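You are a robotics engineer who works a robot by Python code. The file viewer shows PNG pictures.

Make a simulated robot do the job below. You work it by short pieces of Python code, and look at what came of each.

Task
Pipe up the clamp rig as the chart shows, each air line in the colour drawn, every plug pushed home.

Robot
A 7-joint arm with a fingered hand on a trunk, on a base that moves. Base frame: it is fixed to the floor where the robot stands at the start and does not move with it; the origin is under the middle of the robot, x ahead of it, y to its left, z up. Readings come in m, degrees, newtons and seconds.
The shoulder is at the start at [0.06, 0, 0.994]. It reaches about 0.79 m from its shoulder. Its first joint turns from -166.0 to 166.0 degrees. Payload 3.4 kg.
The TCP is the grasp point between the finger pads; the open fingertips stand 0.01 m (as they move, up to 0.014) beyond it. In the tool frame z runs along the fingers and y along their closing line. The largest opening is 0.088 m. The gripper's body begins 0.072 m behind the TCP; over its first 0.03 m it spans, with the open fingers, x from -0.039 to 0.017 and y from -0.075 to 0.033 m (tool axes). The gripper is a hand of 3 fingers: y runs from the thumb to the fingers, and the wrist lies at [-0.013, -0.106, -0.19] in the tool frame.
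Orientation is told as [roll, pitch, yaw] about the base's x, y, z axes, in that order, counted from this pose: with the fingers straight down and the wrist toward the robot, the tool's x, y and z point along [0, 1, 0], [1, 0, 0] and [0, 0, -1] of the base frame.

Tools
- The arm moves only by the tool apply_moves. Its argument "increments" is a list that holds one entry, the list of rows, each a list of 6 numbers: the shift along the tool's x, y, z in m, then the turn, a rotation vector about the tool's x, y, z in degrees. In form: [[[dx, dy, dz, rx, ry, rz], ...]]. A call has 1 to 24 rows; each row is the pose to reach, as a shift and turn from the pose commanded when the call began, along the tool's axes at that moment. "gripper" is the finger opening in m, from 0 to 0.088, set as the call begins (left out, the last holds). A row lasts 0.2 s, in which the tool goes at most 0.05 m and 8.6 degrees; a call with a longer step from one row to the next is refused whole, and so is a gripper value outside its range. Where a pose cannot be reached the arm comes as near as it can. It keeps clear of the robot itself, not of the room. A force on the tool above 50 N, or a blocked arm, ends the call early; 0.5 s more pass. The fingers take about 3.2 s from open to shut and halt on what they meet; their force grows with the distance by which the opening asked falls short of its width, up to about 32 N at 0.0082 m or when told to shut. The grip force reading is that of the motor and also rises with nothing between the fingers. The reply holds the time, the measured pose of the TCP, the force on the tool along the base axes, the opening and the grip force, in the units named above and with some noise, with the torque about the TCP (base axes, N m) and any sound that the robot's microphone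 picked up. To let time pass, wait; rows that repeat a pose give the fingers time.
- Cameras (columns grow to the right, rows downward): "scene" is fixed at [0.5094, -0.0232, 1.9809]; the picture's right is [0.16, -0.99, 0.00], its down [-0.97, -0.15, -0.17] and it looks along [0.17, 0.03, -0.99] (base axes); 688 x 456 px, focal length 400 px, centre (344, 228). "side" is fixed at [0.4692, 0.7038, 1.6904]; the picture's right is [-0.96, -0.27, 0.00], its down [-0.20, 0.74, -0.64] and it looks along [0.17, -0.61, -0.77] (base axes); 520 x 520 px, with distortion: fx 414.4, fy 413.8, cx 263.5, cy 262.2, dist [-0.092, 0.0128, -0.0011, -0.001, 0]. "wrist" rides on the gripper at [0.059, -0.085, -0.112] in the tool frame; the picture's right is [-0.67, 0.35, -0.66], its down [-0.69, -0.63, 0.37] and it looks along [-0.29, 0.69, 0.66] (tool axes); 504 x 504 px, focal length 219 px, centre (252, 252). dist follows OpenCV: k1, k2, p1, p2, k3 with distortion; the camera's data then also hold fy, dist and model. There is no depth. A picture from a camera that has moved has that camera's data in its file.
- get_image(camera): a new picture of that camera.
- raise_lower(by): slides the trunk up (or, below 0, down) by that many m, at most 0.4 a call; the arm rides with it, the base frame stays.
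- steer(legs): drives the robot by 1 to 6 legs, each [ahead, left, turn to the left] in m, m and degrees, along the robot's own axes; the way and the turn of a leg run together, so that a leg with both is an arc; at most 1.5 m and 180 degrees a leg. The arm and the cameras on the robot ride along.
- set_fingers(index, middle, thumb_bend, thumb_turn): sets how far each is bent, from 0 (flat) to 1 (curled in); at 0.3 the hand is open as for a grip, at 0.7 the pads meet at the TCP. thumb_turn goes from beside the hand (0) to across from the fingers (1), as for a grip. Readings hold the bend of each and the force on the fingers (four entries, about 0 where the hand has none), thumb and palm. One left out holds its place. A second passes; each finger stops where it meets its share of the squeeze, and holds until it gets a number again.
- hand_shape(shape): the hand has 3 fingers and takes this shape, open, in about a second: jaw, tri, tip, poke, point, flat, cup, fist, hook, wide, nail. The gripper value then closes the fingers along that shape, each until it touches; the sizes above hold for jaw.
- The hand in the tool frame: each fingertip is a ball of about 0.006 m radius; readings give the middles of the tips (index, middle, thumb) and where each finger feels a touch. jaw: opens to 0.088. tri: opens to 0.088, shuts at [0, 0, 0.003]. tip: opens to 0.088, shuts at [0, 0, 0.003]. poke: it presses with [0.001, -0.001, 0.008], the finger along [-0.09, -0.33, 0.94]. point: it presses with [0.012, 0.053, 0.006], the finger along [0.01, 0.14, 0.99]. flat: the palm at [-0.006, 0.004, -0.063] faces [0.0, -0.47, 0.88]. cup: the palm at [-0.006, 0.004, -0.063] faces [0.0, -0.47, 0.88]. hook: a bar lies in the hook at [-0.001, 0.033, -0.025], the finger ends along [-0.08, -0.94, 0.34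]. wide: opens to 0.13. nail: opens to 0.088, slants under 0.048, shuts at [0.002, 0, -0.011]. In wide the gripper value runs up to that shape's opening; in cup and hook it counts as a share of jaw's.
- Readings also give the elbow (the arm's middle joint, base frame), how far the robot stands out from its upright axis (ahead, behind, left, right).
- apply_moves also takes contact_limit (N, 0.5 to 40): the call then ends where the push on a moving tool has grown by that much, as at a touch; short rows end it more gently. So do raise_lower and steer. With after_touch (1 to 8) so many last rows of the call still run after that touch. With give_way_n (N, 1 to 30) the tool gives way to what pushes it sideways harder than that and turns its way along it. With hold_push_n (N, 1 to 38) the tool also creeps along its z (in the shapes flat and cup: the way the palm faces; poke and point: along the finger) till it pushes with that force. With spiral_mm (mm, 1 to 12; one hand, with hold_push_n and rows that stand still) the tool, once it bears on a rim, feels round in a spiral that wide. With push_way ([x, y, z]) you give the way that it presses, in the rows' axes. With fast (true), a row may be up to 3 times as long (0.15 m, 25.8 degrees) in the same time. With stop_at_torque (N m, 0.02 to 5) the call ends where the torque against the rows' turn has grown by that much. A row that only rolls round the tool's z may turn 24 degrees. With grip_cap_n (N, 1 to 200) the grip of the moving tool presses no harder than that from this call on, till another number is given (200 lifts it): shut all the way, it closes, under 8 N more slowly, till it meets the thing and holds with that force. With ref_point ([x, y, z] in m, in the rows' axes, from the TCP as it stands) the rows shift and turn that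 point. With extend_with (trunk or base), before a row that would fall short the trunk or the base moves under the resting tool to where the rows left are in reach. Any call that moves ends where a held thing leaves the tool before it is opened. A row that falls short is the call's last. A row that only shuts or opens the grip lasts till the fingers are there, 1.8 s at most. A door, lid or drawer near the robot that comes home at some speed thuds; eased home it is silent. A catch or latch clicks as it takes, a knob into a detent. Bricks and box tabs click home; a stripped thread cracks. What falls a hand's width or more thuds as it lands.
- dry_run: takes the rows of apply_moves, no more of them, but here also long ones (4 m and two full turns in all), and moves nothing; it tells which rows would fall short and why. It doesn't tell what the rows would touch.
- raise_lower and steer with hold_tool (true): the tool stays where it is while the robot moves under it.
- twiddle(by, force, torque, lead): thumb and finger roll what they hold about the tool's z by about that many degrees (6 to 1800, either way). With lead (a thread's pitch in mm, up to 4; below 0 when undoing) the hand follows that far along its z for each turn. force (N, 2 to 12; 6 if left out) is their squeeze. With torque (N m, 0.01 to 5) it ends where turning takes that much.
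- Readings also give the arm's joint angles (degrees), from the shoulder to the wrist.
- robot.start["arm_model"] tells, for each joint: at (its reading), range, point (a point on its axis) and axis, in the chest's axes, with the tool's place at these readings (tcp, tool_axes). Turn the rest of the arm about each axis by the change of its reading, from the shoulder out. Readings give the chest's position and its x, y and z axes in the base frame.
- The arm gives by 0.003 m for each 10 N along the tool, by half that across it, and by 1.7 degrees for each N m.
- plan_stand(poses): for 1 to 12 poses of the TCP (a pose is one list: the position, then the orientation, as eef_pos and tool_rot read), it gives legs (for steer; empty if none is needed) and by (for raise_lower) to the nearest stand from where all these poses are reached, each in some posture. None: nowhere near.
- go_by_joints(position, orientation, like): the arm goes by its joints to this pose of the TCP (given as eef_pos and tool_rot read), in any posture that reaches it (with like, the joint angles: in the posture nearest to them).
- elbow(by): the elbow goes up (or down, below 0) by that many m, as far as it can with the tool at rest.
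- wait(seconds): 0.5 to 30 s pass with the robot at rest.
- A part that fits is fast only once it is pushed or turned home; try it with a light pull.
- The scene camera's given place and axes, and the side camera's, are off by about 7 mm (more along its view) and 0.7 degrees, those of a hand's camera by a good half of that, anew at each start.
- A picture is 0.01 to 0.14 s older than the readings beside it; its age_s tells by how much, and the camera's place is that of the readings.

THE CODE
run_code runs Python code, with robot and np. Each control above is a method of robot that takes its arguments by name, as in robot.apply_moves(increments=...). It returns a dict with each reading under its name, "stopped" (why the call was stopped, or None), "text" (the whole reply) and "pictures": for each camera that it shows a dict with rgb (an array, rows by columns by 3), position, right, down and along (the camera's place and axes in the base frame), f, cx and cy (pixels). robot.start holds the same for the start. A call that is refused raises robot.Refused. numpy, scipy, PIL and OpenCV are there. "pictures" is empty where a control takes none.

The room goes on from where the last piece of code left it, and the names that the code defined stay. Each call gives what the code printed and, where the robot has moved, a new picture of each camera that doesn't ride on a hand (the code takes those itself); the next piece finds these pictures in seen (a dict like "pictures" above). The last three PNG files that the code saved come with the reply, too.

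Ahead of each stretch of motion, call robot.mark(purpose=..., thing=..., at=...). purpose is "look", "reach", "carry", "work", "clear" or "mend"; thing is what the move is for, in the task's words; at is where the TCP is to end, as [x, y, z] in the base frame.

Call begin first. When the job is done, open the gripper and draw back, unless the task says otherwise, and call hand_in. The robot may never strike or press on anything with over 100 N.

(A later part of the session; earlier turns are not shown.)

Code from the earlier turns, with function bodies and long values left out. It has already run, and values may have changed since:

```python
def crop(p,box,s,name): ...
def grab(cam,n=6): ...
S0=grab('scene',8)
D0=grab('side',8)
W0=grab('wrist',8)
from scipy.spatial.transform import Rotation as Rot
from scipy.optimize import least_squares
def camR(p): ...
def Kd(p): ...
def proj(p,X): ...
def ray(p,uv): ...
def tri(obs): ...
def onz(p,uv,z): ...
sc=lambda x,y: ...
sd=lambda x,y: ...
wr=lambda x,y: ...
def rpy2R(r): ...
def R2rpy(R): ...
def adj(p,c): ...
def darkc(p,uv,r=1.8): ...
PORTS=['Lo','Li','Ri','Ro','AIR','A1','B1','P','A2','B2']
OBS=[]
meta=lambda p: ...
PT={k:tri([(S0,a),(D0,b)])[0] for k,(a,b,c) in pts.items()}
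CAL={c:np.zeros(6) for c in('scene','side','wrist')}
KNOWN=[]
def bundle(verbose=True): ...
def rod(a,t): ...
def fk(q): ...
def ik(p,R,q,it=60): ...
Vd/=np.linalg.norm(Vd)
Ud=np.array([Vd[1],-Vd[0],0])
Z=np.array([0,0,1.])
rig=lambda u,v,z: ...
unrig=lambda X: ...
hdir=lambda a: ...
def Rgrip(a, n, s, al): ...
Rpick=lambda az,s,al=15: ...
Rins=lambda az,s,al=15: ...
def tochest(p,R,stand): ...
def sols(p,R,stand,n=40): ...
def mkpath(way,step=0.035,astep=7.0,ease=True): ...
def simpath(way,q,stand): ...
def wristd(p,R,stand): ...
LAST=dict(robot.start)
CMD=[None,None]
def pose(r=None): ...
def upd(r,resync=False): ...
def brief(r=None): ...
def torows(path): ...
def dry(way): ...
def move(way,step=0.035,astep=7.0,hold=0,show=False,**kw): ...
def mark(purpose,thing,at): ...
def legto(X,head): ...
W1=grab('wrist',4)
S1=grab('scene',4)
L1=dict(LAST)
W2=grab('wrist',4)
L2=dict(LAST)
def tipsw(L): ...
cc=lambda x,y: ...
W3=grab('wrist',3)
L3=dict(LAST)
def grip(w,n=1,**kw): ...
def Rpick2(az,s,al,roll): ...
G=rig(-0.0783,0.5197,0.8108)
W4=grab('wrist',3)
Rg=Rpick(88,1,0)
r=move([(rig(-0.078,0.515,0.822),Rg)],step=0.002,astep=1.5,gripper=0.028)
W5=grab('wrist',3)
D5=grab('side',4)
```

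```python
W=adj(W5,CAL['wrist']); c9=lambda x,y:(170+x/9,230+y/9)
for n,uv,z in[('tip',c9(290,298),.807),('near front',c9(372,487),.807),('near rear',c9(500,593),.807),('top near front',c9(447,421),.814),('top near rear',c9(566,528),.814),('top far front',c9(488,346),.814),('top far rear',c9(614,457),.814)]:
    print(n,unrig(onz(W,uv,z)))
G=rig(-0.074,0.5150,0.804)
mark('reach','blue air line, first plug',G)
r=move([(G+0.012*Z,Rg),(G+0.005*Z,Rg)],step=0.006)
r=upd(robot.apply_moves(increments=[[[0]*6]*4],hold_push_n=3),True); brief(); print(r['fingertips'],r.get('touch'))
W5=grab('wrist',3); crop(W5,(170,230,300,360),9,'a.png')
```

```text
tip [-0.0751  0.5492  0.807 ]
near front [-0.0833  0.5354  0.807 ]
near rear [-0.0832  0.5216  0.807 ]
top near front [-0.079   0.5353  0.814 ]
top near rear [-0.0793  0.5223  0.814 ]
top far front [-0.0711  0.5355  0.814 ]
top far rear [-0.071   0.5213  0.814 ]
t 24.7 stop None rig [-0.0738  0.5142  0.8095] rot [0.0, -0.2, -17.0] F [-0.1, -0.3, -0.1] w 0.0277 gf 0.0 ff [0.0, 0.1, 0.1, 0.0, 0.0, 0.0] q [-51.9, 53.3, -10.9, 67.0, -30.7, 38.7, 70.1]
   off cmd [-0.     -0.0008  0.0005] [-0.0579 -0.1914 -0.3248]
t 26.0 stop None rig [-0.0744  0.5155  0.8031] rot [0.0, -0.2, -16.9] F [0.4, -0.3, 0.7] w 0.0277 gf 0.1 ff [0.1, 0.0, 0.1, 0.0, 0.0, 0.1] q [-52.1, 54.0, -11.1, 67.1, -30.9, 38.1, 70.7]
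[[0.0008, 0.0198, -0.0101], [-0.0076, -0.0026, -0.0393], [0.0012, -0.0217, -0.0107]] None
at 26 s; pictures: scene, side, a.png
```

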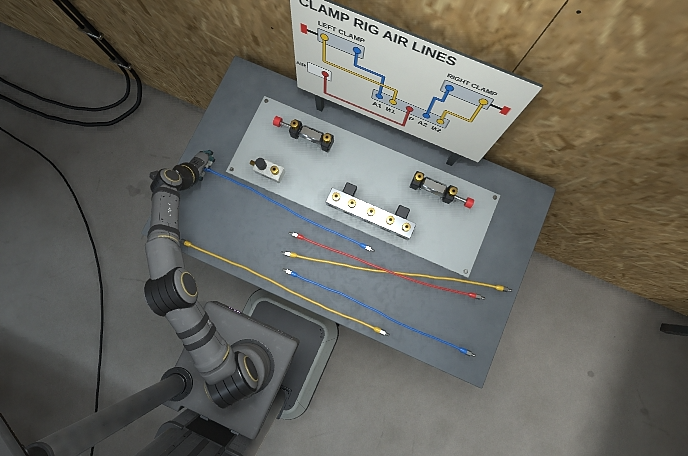

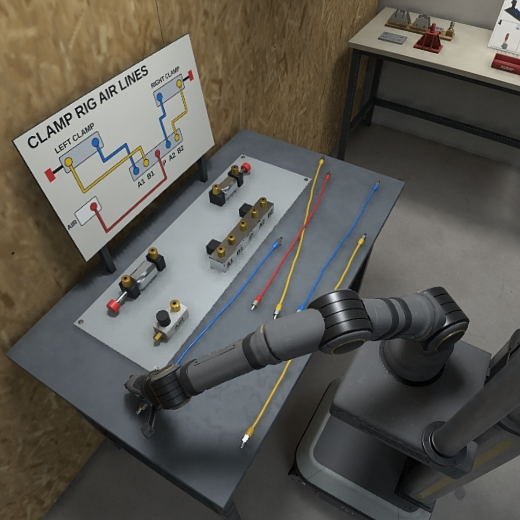

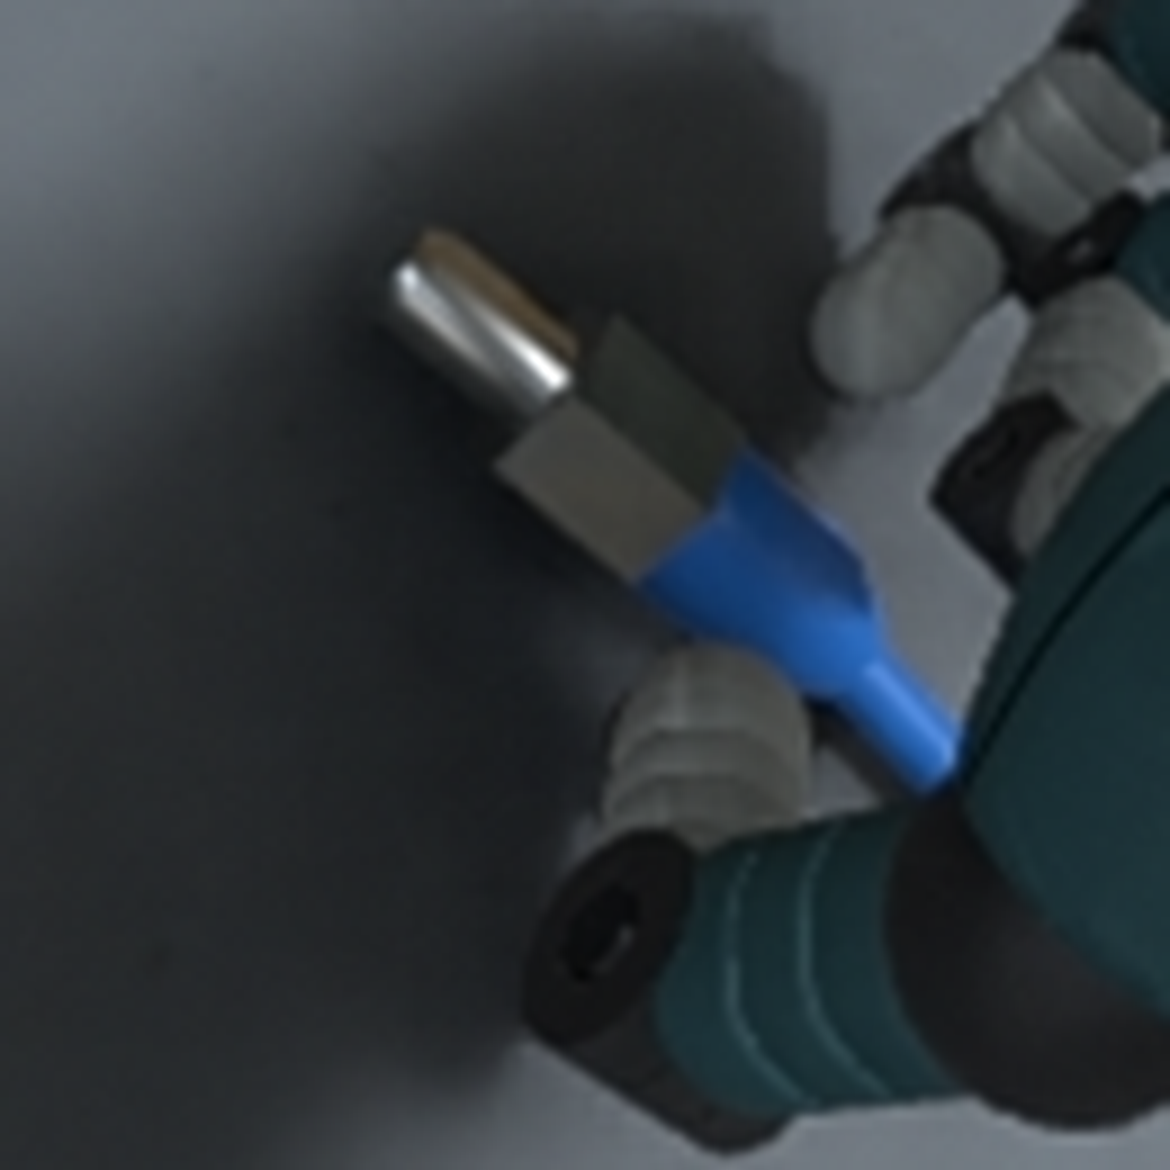

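```python
r=upd(robot.apply_moves(increments=[[[0]*6]*6],hold_push_n=3),True); brief(); print(r['fingertips'],r.get('touch'))
if r.get('touch'):
    r=grip(0.0,2,hold_push_n=3,grip_cap_n=5); CMD[:]=pose()
W5=grab('wrist',3); crop(W5,(170,230,300,360),9,'a.png')
```

```text
t 27.5 stop None rig [-0.0733  0.5151  0.7954] rot [0.0, -0.2, -16.9] F [-0.5, 0.5, -0.2] w 0.0277 gf 0.1 ff [0.0, 0.0, 0.0, 0.1, 0.0, 0.0] q [-52.2, 54.7, -11.4, 67.1, -31.0, 37.4, 71.2]
[[0.0008, 0.0198, -0.0101], [-0.0076, -0.0026, -0.0393], [0.0012, -0.0217, -0.0107]] None
at 28 s; pictures: scene, side, a.png
```

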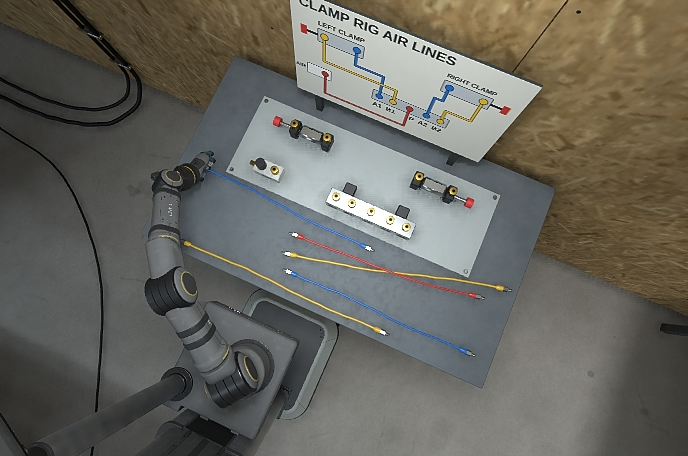

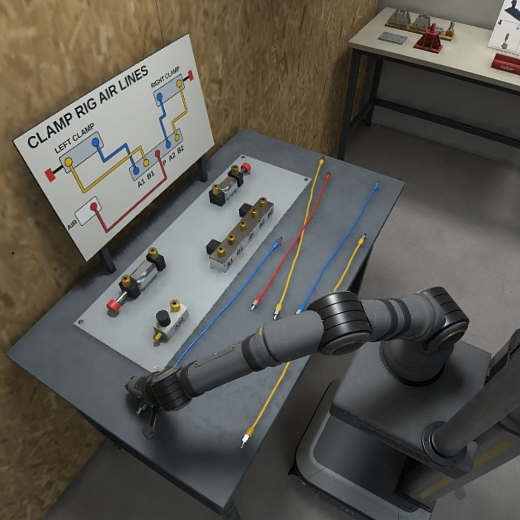

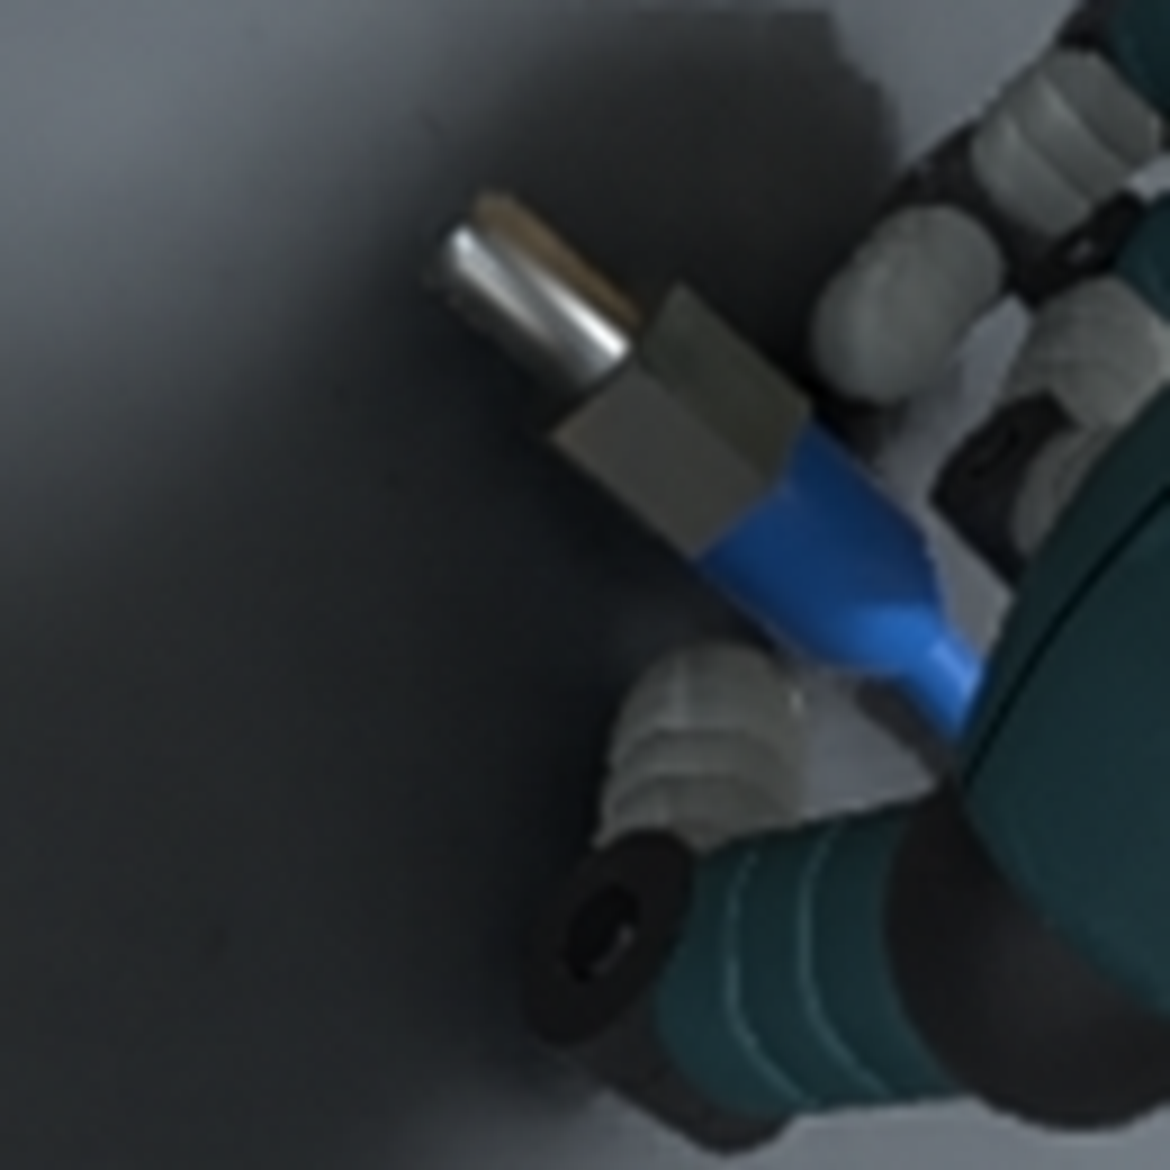

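```python
r=upd(robot.apply_moves(increments=[[[0]*6]*4],hold_push_n=3),True); brief(); print(r['fingertips'],r.get('touch'))
if r.get('touch'):
    r=grip(0.0,2,hold_push_n=3,grip_cap_n=8); CMD[:]=pose()
W6=grab('wrist',3); crop(W6,(170,230,300,360),9,'a.png')
```

```text
t 28.8 stop None rig [-0.0743  0.5154  0.796 ] rot [0.1, -0.3, -16.9] F [-1.0, -0.6, 3.8] w 0.0284 gf 0.2 ff [2.3, 0.0, 0.0, 0.1, 0.7, 0.1] q [-52.3, 54.9, -11.4, 67.1, -31.0, 37.2, 71.3]
[[0.0009, 0.02, -0.0111], [-0.0076, -0.0026, -0.0393], [0.0008, -0.0214, -0.0112]] [[0.0039, 0.0169, -0.0049], None, [0.0014, -0.0191, -0.0047]]
t 31.2 stop None rig [-0.0734  0.5136  0.7944] rot [0.1, -0.3, -17.0] F [-0.7, -0.1, 4.2] w 0.0111 gf 8.1 ff [8.5, 0.1, 0.0, 0.0, 7.5, 0.1] q [-52.3, 55.0, -11.5, 67.0, -31.1, 37.2, 71.4]
  tips [[0.0033, 0.0091, -0.0113], [-0.0072, -0.0018, -0.0478], [0.0024, -0.0127, -0.0124]] touch [[0.0038, 0.0077, -0.0109], None, [0.0026, -0.009, -0.0109]]
at 31 s; pictures: scene, side, a.png
```

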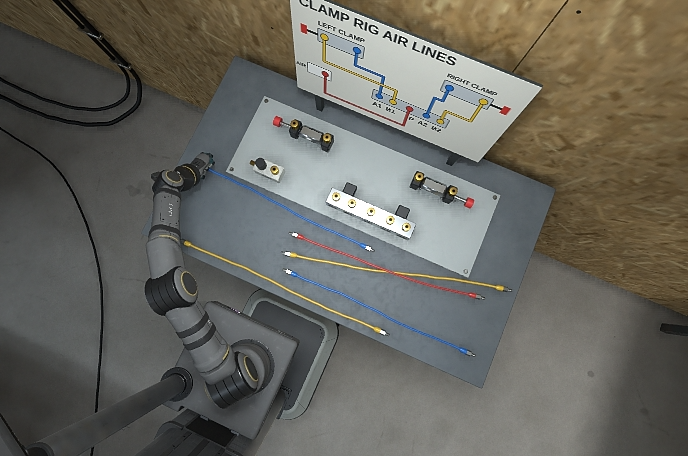

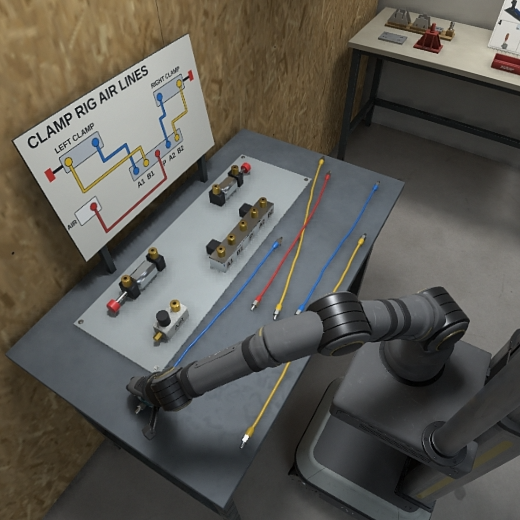

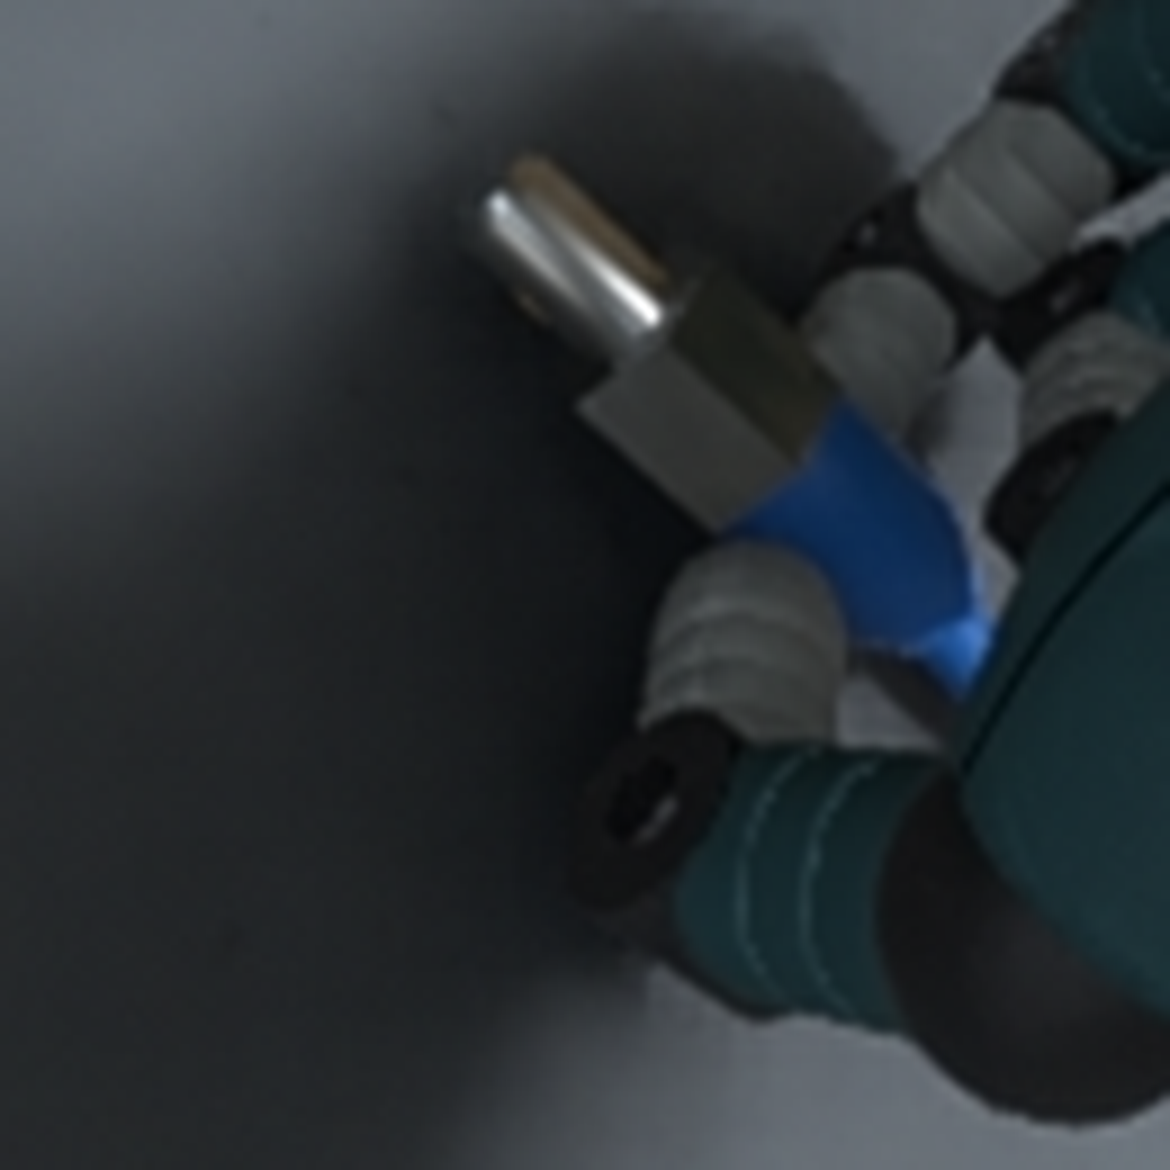

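```python
mark('carry','blue air line, first plug',PT['Li']+0.03*Z)
p,R=CMD
r=move([(p+0.024*Z,R)],step=0.008,grip_cap_n=16); print(r['fingertips'],r.get('touch'))
W7=grab('wrist',2); crop(W7,(170,230,300,360),9,'a.png')
if LAST['gripper_force']>3:
    r=move([(p+0.13*Z-0.05*Vd,R)],step=0.025); print(r['fingertips'],r.get('touch'))
W8=grab('wrist',2); crop(W8,(170,230,300,360),9,'b.png'); crop(W8,(0,0,504,504),2,'c.png')
```

```text
t 32.9 stop None rig [-0.0738  0.5154  0.817 ] rot [0.0, -0.2, -16.9] F [-0.4, -0.4, -0.3] w 0.0 gf 16.4 ff [0.1, 7.3, 0.0, 0.1, 13.2, 0.0] q [-51.9, 52.3, -10.7, 67.0, -30.4, 39.5, 69.3]
   off cmd [ 0.0001  0.0018 -0.0014] [-0.0665  0.1248  0.0996]
[[0.0038, 0.0022, -0.0112], [-0.0074, -0.0015, -0.0496], [0.0039, -0.0067, -0.0116]] [None, [-0.0063, 0.0018, -0.0263], [0.003, -0.0029, -0.0117]]
t 34.5 stop None rig [-0.0742  0.467   0.9225] rot [0.1, -0.2, -16.9] F [0.9, 0.4, -0.2] w 0.0 gf 15.3 ff [0.0, 5.8, 0.0, 0.1, 0.0, 0.0] q [-47.5, 35.1, -9.1, 75.3, -27.9, 45.0, 59.0]
   off cmd [ 0.0001  0.0035 -0.0019] [0.0292 0.0957 0.1   ]
[[0.0038, 0.0022, -0.0112], [-0.0074, -0.0015, -0.0496], [0.0033, -0.0062, -0.0114]] [None, [-0.0058, 0.0025, -0.0271], None]
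at 35 s; pictures: scene, side, a.png, b.png, c.png
```

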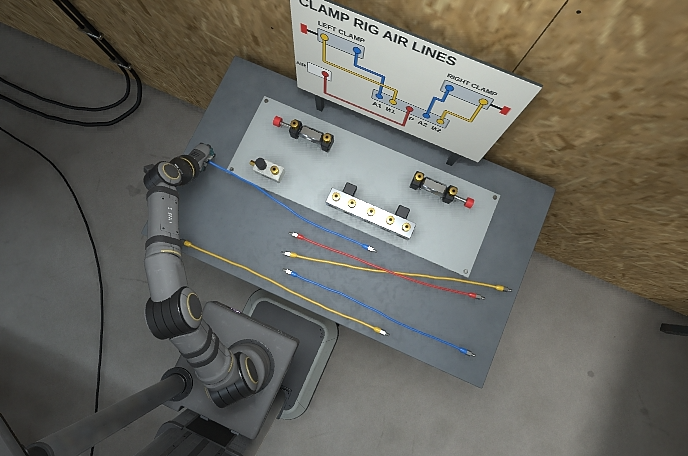

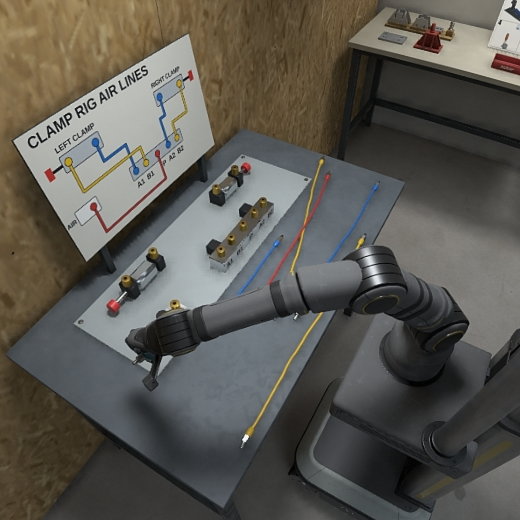

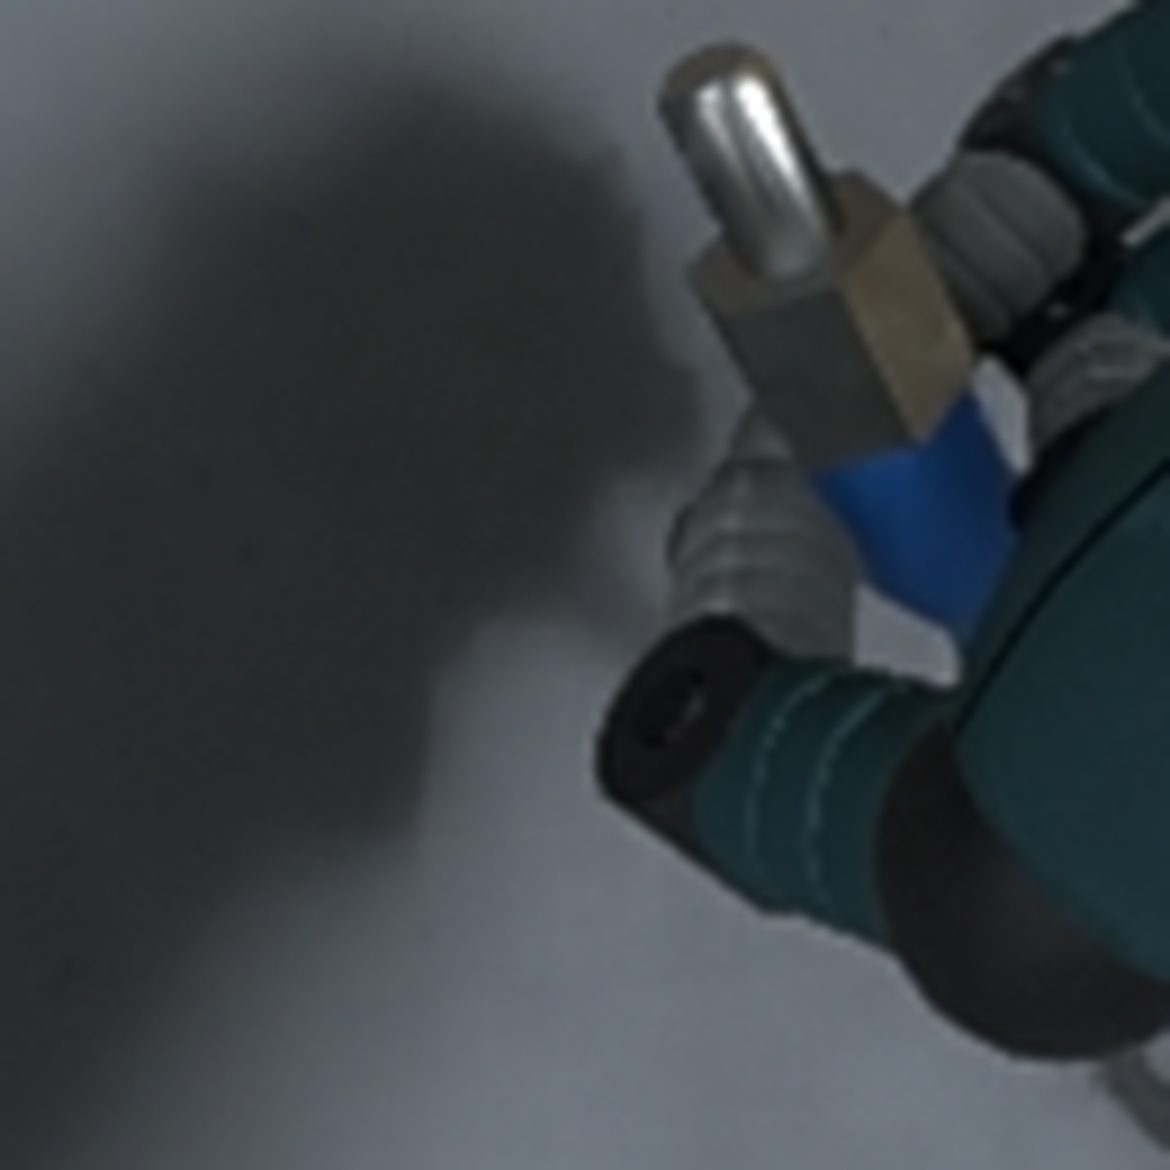

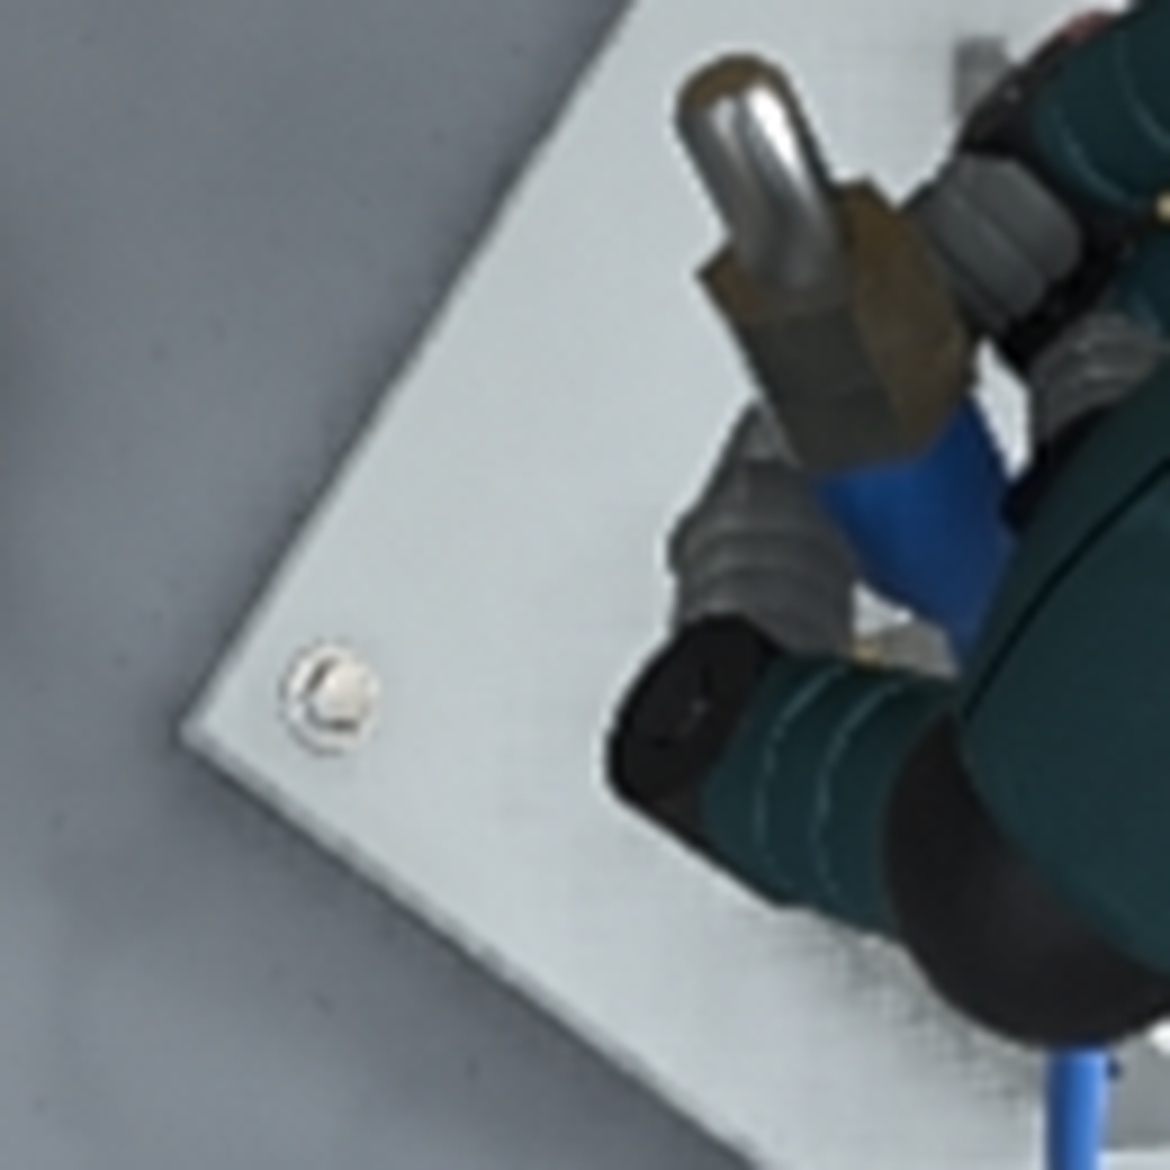

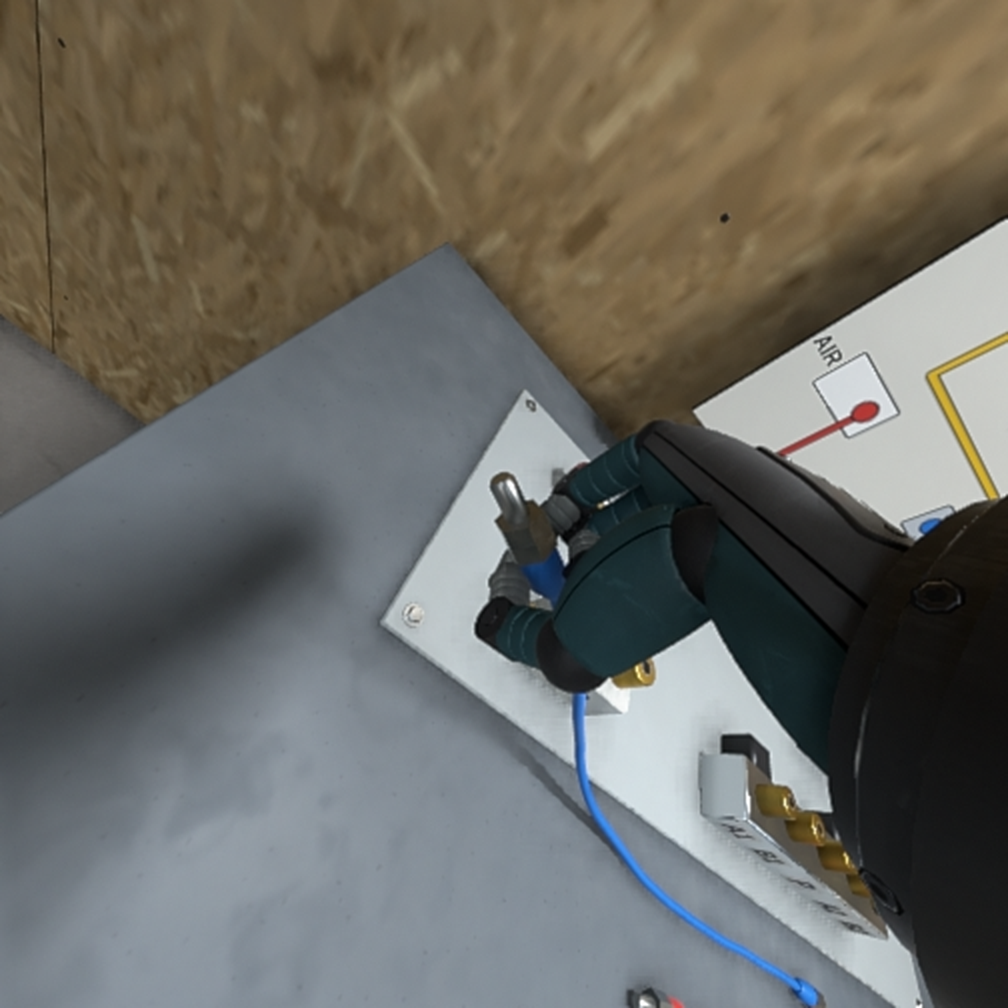

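```python
def camtool():
    Ps=[];Rs=[]
    for Wx,Lx in((W0,robot.start),(W1,L1),(W2,L2),(W3,L3)):
        p,R=pose(Lx); Ps.append(R.T@(Wx['position']-p)); Rs.append(R.T@camR(Wx))
    return np.array(Ps),Rot.from_matrix(Rs)
Ps,Rs=camtool(); print(Ps,np.degrees((Rs*Rs.mean().inv()).as_rotvec()))
Rm=Rs.mean().as_matrix(); WT0=dict(position=Ps.mean(0),right=Rm[:,0],down=Rm[:,1],along=Rm[:,2],f=W0['f'],cx=252.,cy=252.)
WT=adj(WT0,CAL['wrist'])
HR=0.00808;HL=0.014;SL=0.0145
def plugpts(R,t):
    # plug frame: x toward tip (0 at shoulder); corners: near(-y), top-near, top-far
    P=[]
    for s in(0,-HL):
        for a in(0,60,120): P.append([s,-HR*np.cos(np.radians(a)),-HR*np.sin(np.radians(a))])
    P.append([SL,0,0]); return np.array(P)@R.T+t
def fitplug(cam,uvs,x0,prior=None):
    uvs=[None if u is None else np.array(u,float) for u in uvs]
    def f(x):
        R=Rot.from_rotvec(x[3:]).as_matrix(); q=proj(cam,plugpts(R,x[:3])); r=[(q[i]-u)/0.4 for i,u in enumerate(uvs) if u is not None]
        if prior: r.append(prior(R,x[:3]))
        return np.concatenate(r)
    s=least_squares(f,x0,x_scale=[.001]*3+[.02]*3); R=Rot.from_rotvec(s.x[3:]).as_matrix()
    print('shoulder',s.x[:3],'axis',R[:,0],'eul',Rot.from_matrix(R).as_euler('xyz',degrees=True),'rms',np.sqrt(np.mean(s.fun**2))); return R,s.x[:3]
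x0=np.array([.022,0,-.012,0,0,0.])
print('before closing'); fitplug(WT,[c9(551,436),c9(637,358),c9(680,283),c9(695,560),c9(779,484),c9(816,408),c9(452,222)],x0)
fitplug(WT,[c9(551,436),c9(637,358),c9(680,283),c9(695,560),c9(779,484),c9(816,408),c9(452,222)],x0,lambda R,t:np.array([(t[2]+.0116)/.0002,R[2,0]/.003]))
print('8N'); fitplug(WT,[c9(577,405),c9(669,335),c9(712,262),c9(714,536),c9(804,466),c9(843,395),c9(490,180)],x0,lambda R,t:np.array([((t-0.02*R[:,0])[1]+.0012)/.0003]))
for k,uv in {'s1':c9(330,696),'s2':(531/2,405.5/2)}.items(): OBS.append(('wrist',meta(W8),k,np.array(uv),.4))
OBS.append(('wrist',meta(W8),'ch1',np.array([691/2,411/2]),.7))
crop(W8,(290,310,460,480),7,'a.png')
print([(k,(proj(adj(W8,CAL['wrist']),PT[k])[0]-[290,310])*7) for k in['AIR','A1','B1']])
```

```text
[[ 0.0582 -0.0857 -0.1127]
 [ 0.0588 -0.0865 -0.1132]
 [ 0.0604 -0.0869 -0.1117]
 [ 0.0586 -0.085  -0.1129]] [[-0.0035 -0.1527  0.0197]
 [-0.0196  0.0166 -0.0079]
 [-0.0002  0.1085  0.0057]
 [ 0.0234  0.0276 -0.0174]]
before closing
shoulder [ 0.0185  0.0008 -0.0085] axis [0.9983 0.0042 0.0583] eul [ 1.4136 -3.3415  0.2395] rms 0.4644772115327719
shoulder [ 0.02   -0.0017 -0.0115] axis [ 0.9993 -0.0386  0.0002] eul [ 1.4509 -0.0098 -2.2138] rms 0.9233959593531277
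8N
shoulder [ 0.0197  0.0002 -0.0134] axis [0.9986 0.0527 0.0101] eul [ 2.2998 -0.5772  3.0215] rms 1.0763069400335328
[('AIR', array([212.0059, 165.7399])), ('A1', array([719.4979, 641.6961])), ('B1', array([821.5664, 736.2335]))]
at 35 s; pictures: a.png
```

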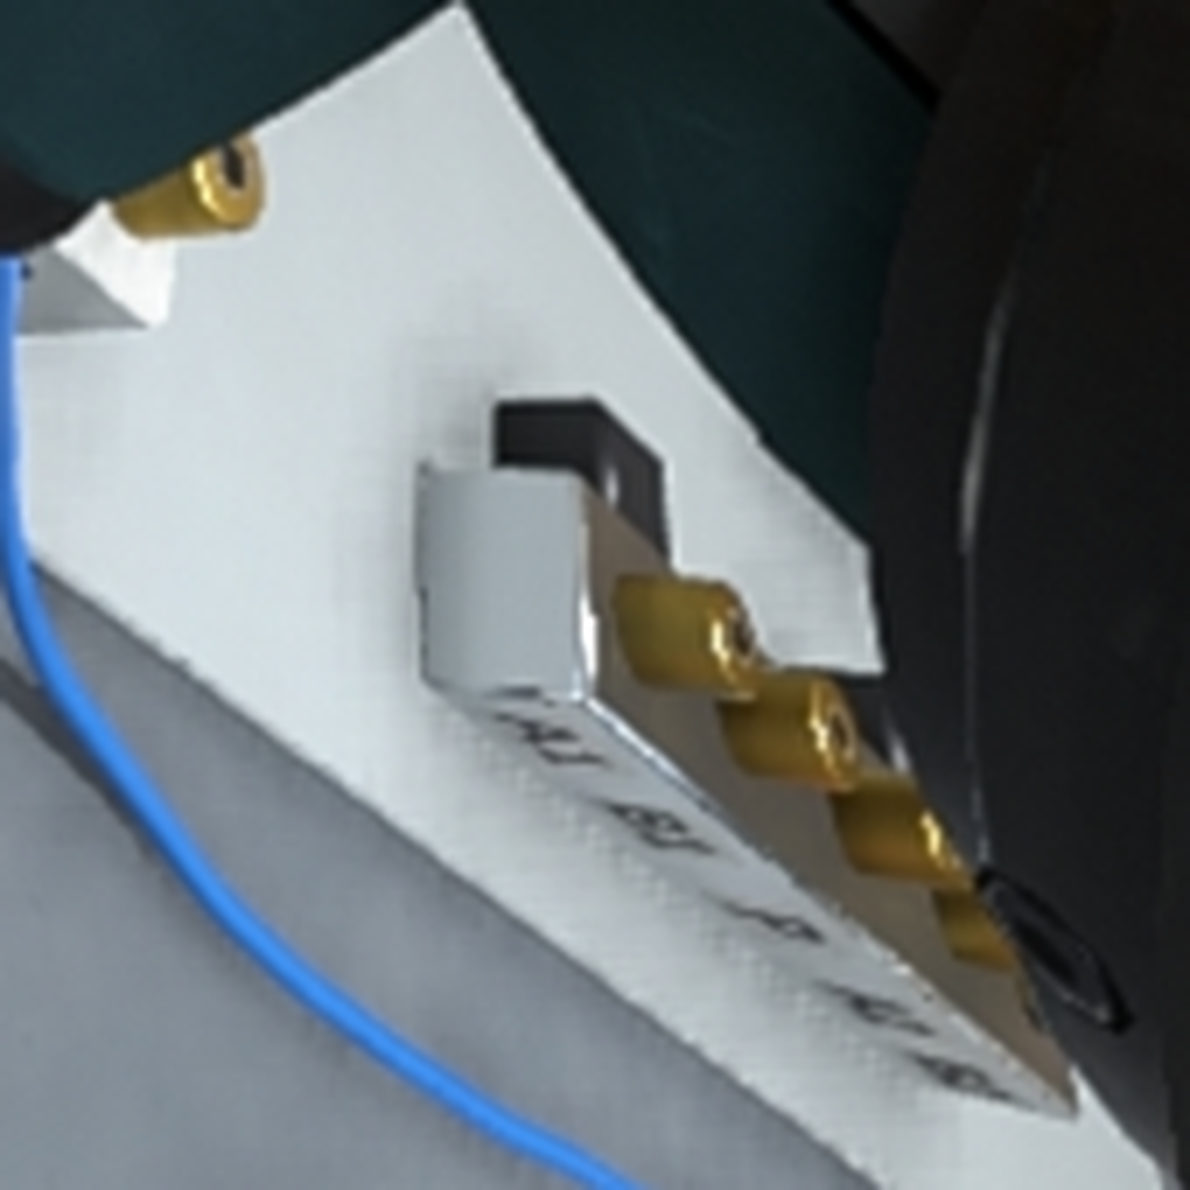

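```python
for k,uv in {'AIR':(234,163),'A1':(741,634),'B1':(838,728)}.items(): OBS.append(('wrist',meta(W8),k,np.array([290+uv[0]/7,310+uv[1]/7]),.6))
for n in PT:
    if n[-2:] in('_L','_R'): KNOWN.append((n,np.array([0,0,.807]),np.array([1e3,1e3,.002])))
bundle()
for k in PORTS+['s1','bl1_L','bl1_R']: print(k,unrig(PT[k]))
WT0['position']=np.array([.059,-.0855,-.1123]); WT=adj(WT0,CAL['wrist']); S=adj(S0,CAL['scene']);D=adj(D0,CAL['side'])
CMD[:]=pose(); R=CMD[1]; G=rig(-0.082,0.508,0.7985)
mark('mend','blue air line, first plug',G)
r=move([(G+0.03*Z,R),(G+0.004*Z,R)],step=0.025)
CMD[0]=pose()[0]
r=move([(G,R)],step=0.003)
r=grip(0.028,1)
r=move([(G+0.004*Z+0.004*Vd,Rpick(88,1,20))],astep=5)
W9=grab('wrist',3); crop(W9,(170,230,300,360),9,'a.png')
```

```text
rms 0.7667071961422995
scene [-0.0002  0.0024 -0.0029] [-0.4155  0.1289 -0.5635]
side [0.0006 0.0027 0.0131] [-0.0349 -0.3952  0.1055]
wrist [-0.0008 -0.0005  0.0017] [-0.1306 -0.2044 -0.2747]
Lo [0.1473 0.3124 0.8721]
Li [0.1478 0.2068 0.8719]
Ri [ 0.1486 -0.0857  0.872 ]
Ro [ 0.1488 -0.1917  0.8719]
AIR [-0.0019  0.3064  0.8662]
A1 [-0.0014  0.1099  0.8657]
B1 [-0.0011  0.0601  0.8657]
P [-0.001   0.0002  0.8656]
A2 [-0.0012 -0.0603  0.8656]
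B2 [-0.0011 -0.1099  0.8656]
s1 [-0.0419  0.4426  0.8058]
bl1_L [-0.0745  0.5121  0.8076]
bl1_R [-0.0927 -0.0212  0.8077]
t 36.5 stop None rig [-0.0824  0.5067  0.8027] rot [0.0, -0.2, -16.9] F [0.0, 0.1, -0.6] w 0.0 gf 16.1 ff [0.0, 6.0, 0.0, 0.0, 0.0, 0.1] q [-53.3, 51.3, -12.4, 72.1, -31.3, 35.9, 71.9]
   off cmd [-0.0007 -0.0011  0.0002] [-0.0957  0.0291 -0.0003]
t 37.3 stop None rig [-0.0824  0.5083  0.7987] rot [0.0, -0.2, -17.0] F [-1.7, -0.6, 1.0] w 0.0 gf 15.9 ff [0.0, 6.3, 0.1, 0.0, 0.0, 0.0] q [-53.4, 52.0, -12.5, 71.8, -31.4, 35.8, 72.3]
   off cmd [-0.0003  0.0004  0.0002] [-0.0957  0.0292 -0.1003]
t 38.4 stop None rig [-0.0823  0.5085  0.7988] rot [0.0, -0.2, -16.9] F [-0.4, -0.5, 0.3] w 0.0294 gf 0.0 ff [0.0, 0.0, 0.0, 0.0, 0.0, 0.1] q [-53.4, 51.9, -12.6, 71.8, -31.4, 35.7, 72.3]
  tips [[0.0011, 0.0215, -0.0109], [-0.0076, -0.0032, -0.0383], [0.0009, -0.0209, -0.0108]] touch None
t 39.9 stop None rig [-0.0815  0.5114  0.8016] rot [20.0, 0.0, -16.7] F [0.0, 0.1, -0.2] w 0.0294 gf 0.1 ff [0.0, 0.1, 0.0, 0.0, 0.1, 0.0] q [-49.7, 44.8, -12.7, 87.3, -28.3, 10.7, 78.7]
   off cmd [ 0.0003 -0.0007 -0.0009] [-0.      0.     -0.0248]
at 40 s; pictures: scene, side, a.png
```

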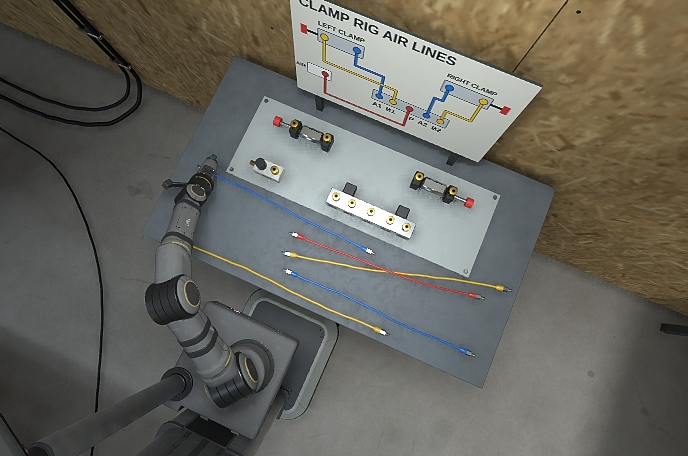

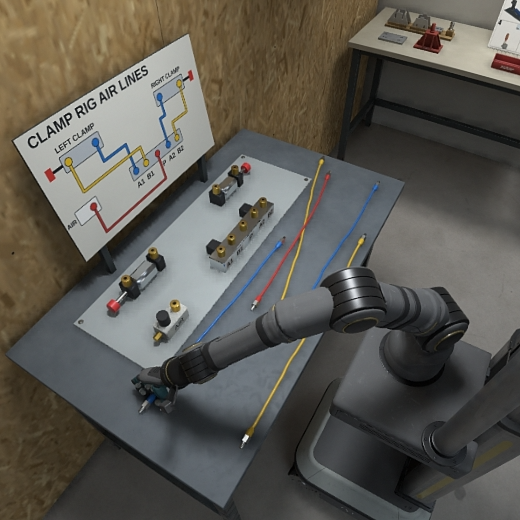

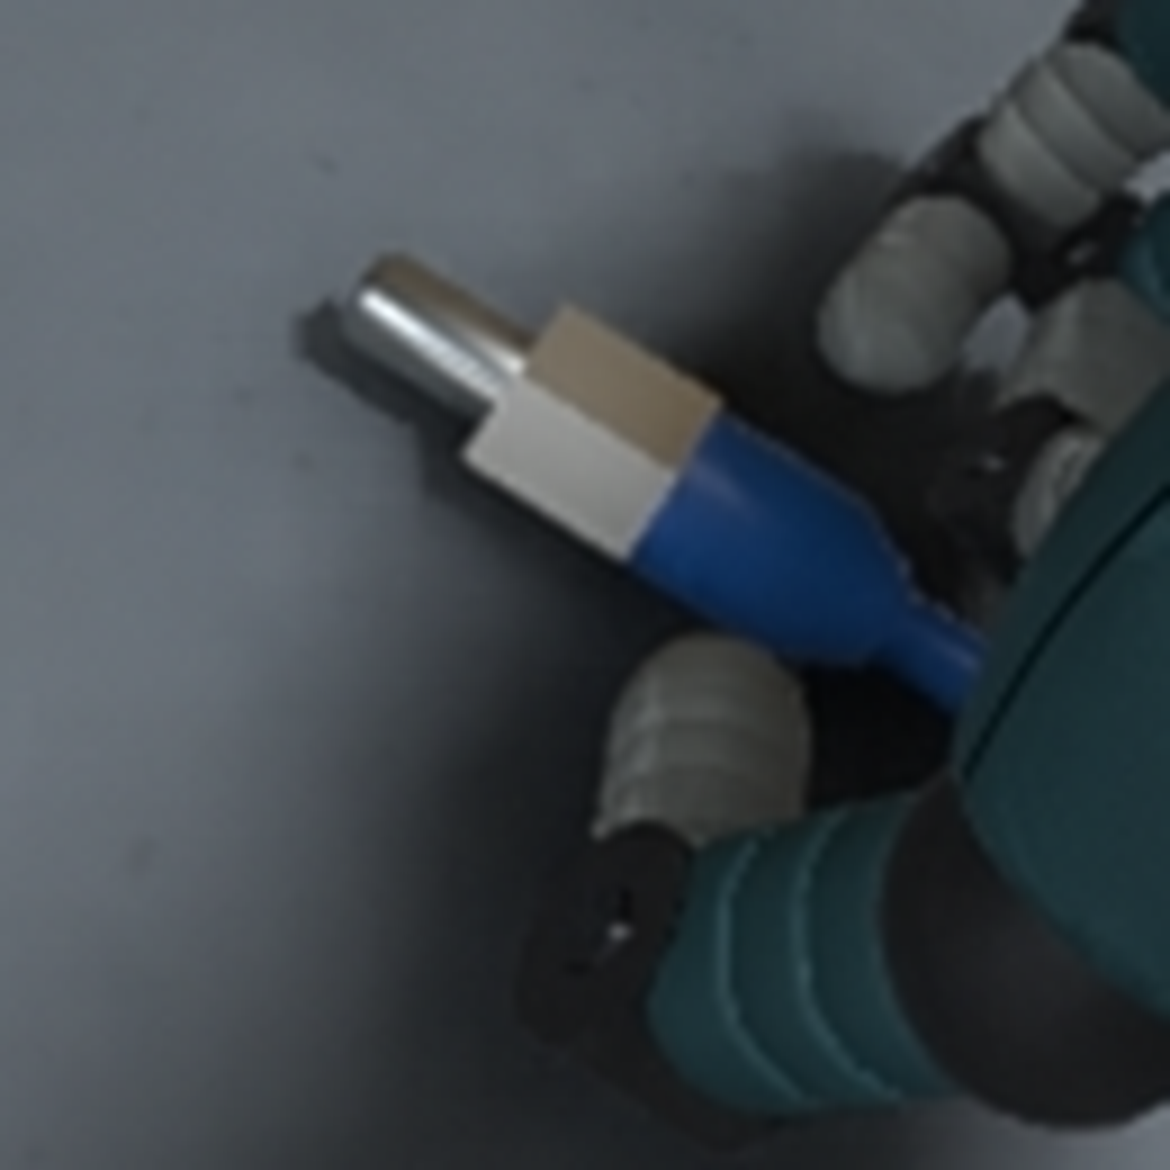

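```python
CP=np.array([0.003,-0.001,-0.0118])
def Rpick3(az,s,al,roll):
    a=hdir(az); R=Rgrip(a,-Z,s,al); R2=rod(a,np.radians(roll))@R
    if R2[2,1]>0: R2=rod(a,-np.radians(roll))@R   # index side lower
    return R2
def ontable(Wx,uvs,Rtool,ptool):
    cam=adj(Wx,CAL['wrist']); a=Rtool[:,0]*[1,1,0]; a/=np.linalg.norm(a); Rp=np.stack([a,np.cross(-Z,a),-Z],1)
    R,t=fitplug(cam,uvs,np.r_[ptool+0.02*a,Rot.from_matrix(Rp).as_rotvec()],lambda R,t:np.array([(t[2]-.807)/.0003,R[2,0]/.01]))
    az=np.degrees(np.arctan2(R[:,0]@Vd,R[:,0]@Ud)); print('rig',unrig(t),'az',az); return t,az
p,R=pose(); t,az=ontable(W9,[c9(464,458),c9(521,374),c9(567,302),c9(626,562),c9(682,477),c9(724,404),c9(357,277)],R,p)
Rg=Rpick3(az,1,20,10); C=t-0.008*hdir(az); C[2]=0.8093; G=C-Rg@CP; print(unrig(G))
mark('reach','blue air line, first plug',G)
CMD[0]=p
r=move([(G+0.002*Z,Rg)],step=0.004,astep=3.5,gripper=0.022)
W10=grab('wrist',2); crop(W10,(170,230,300,360),9,'a.png')
r=upd(robot.apply_moves(increments=[[[0]*6]*4],hold_push_n=2),True); brief(); print(r['fingertips'],r.get('touch'))
W10=grab('wrist',2); crop(W10,(170,230,300,360),9,'b.png')
```

```text
shoulder [0.807  0.4664 0.8069] axis [0.3305 0.9438 0.0011] eul [179.9764  -0.0631  70.7003] rms 0.46867873449978564
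rig [-0.078   0.5306  0.8069] az 85.37553692370194
[-0.0797  0.5239  0.7972]
t 41.3 stop None rig [-0.0783  0.5239  0.8005] rot [20.0, 10.0, -19.2] F [-0.7, -0.5, -0.2] w 0.0221 gf 0.0 ff [0.1, 0.1, 0.0, 0.0, 0.0, 0.0] q [-37.3, 49.1, 3.0, 75.5, -21.5, 25.0, 68.5]
   off cmd [ 0.0013 -0.0003  0.0013] [-0.      0.      0.0997]
t 42.3 stop None rig [-0.0797  0.5253  0.7981] rot [20.0, 9.8, -19.2] F [0.7, -0.3, 2.6] w 0.0222 gf 0.1 ff [1.1, 1.4, 0.1, 0.0, 0.0, 0.2] q [-37.6, 49.4, 2.8, 75.3, -21.5, 24.8, 68.7]
[[0.0017, 0.0165, -0.0108], [-0.0077, -0.0031, -0.0393], [0.0014, -0.0177, -0.0119]] [[-0.0025, 0.0193, -0.0061], [-0.0109, 0.001, -0.0198], None]
at 42 s; pictures: scene, side, a.png, b.png
```

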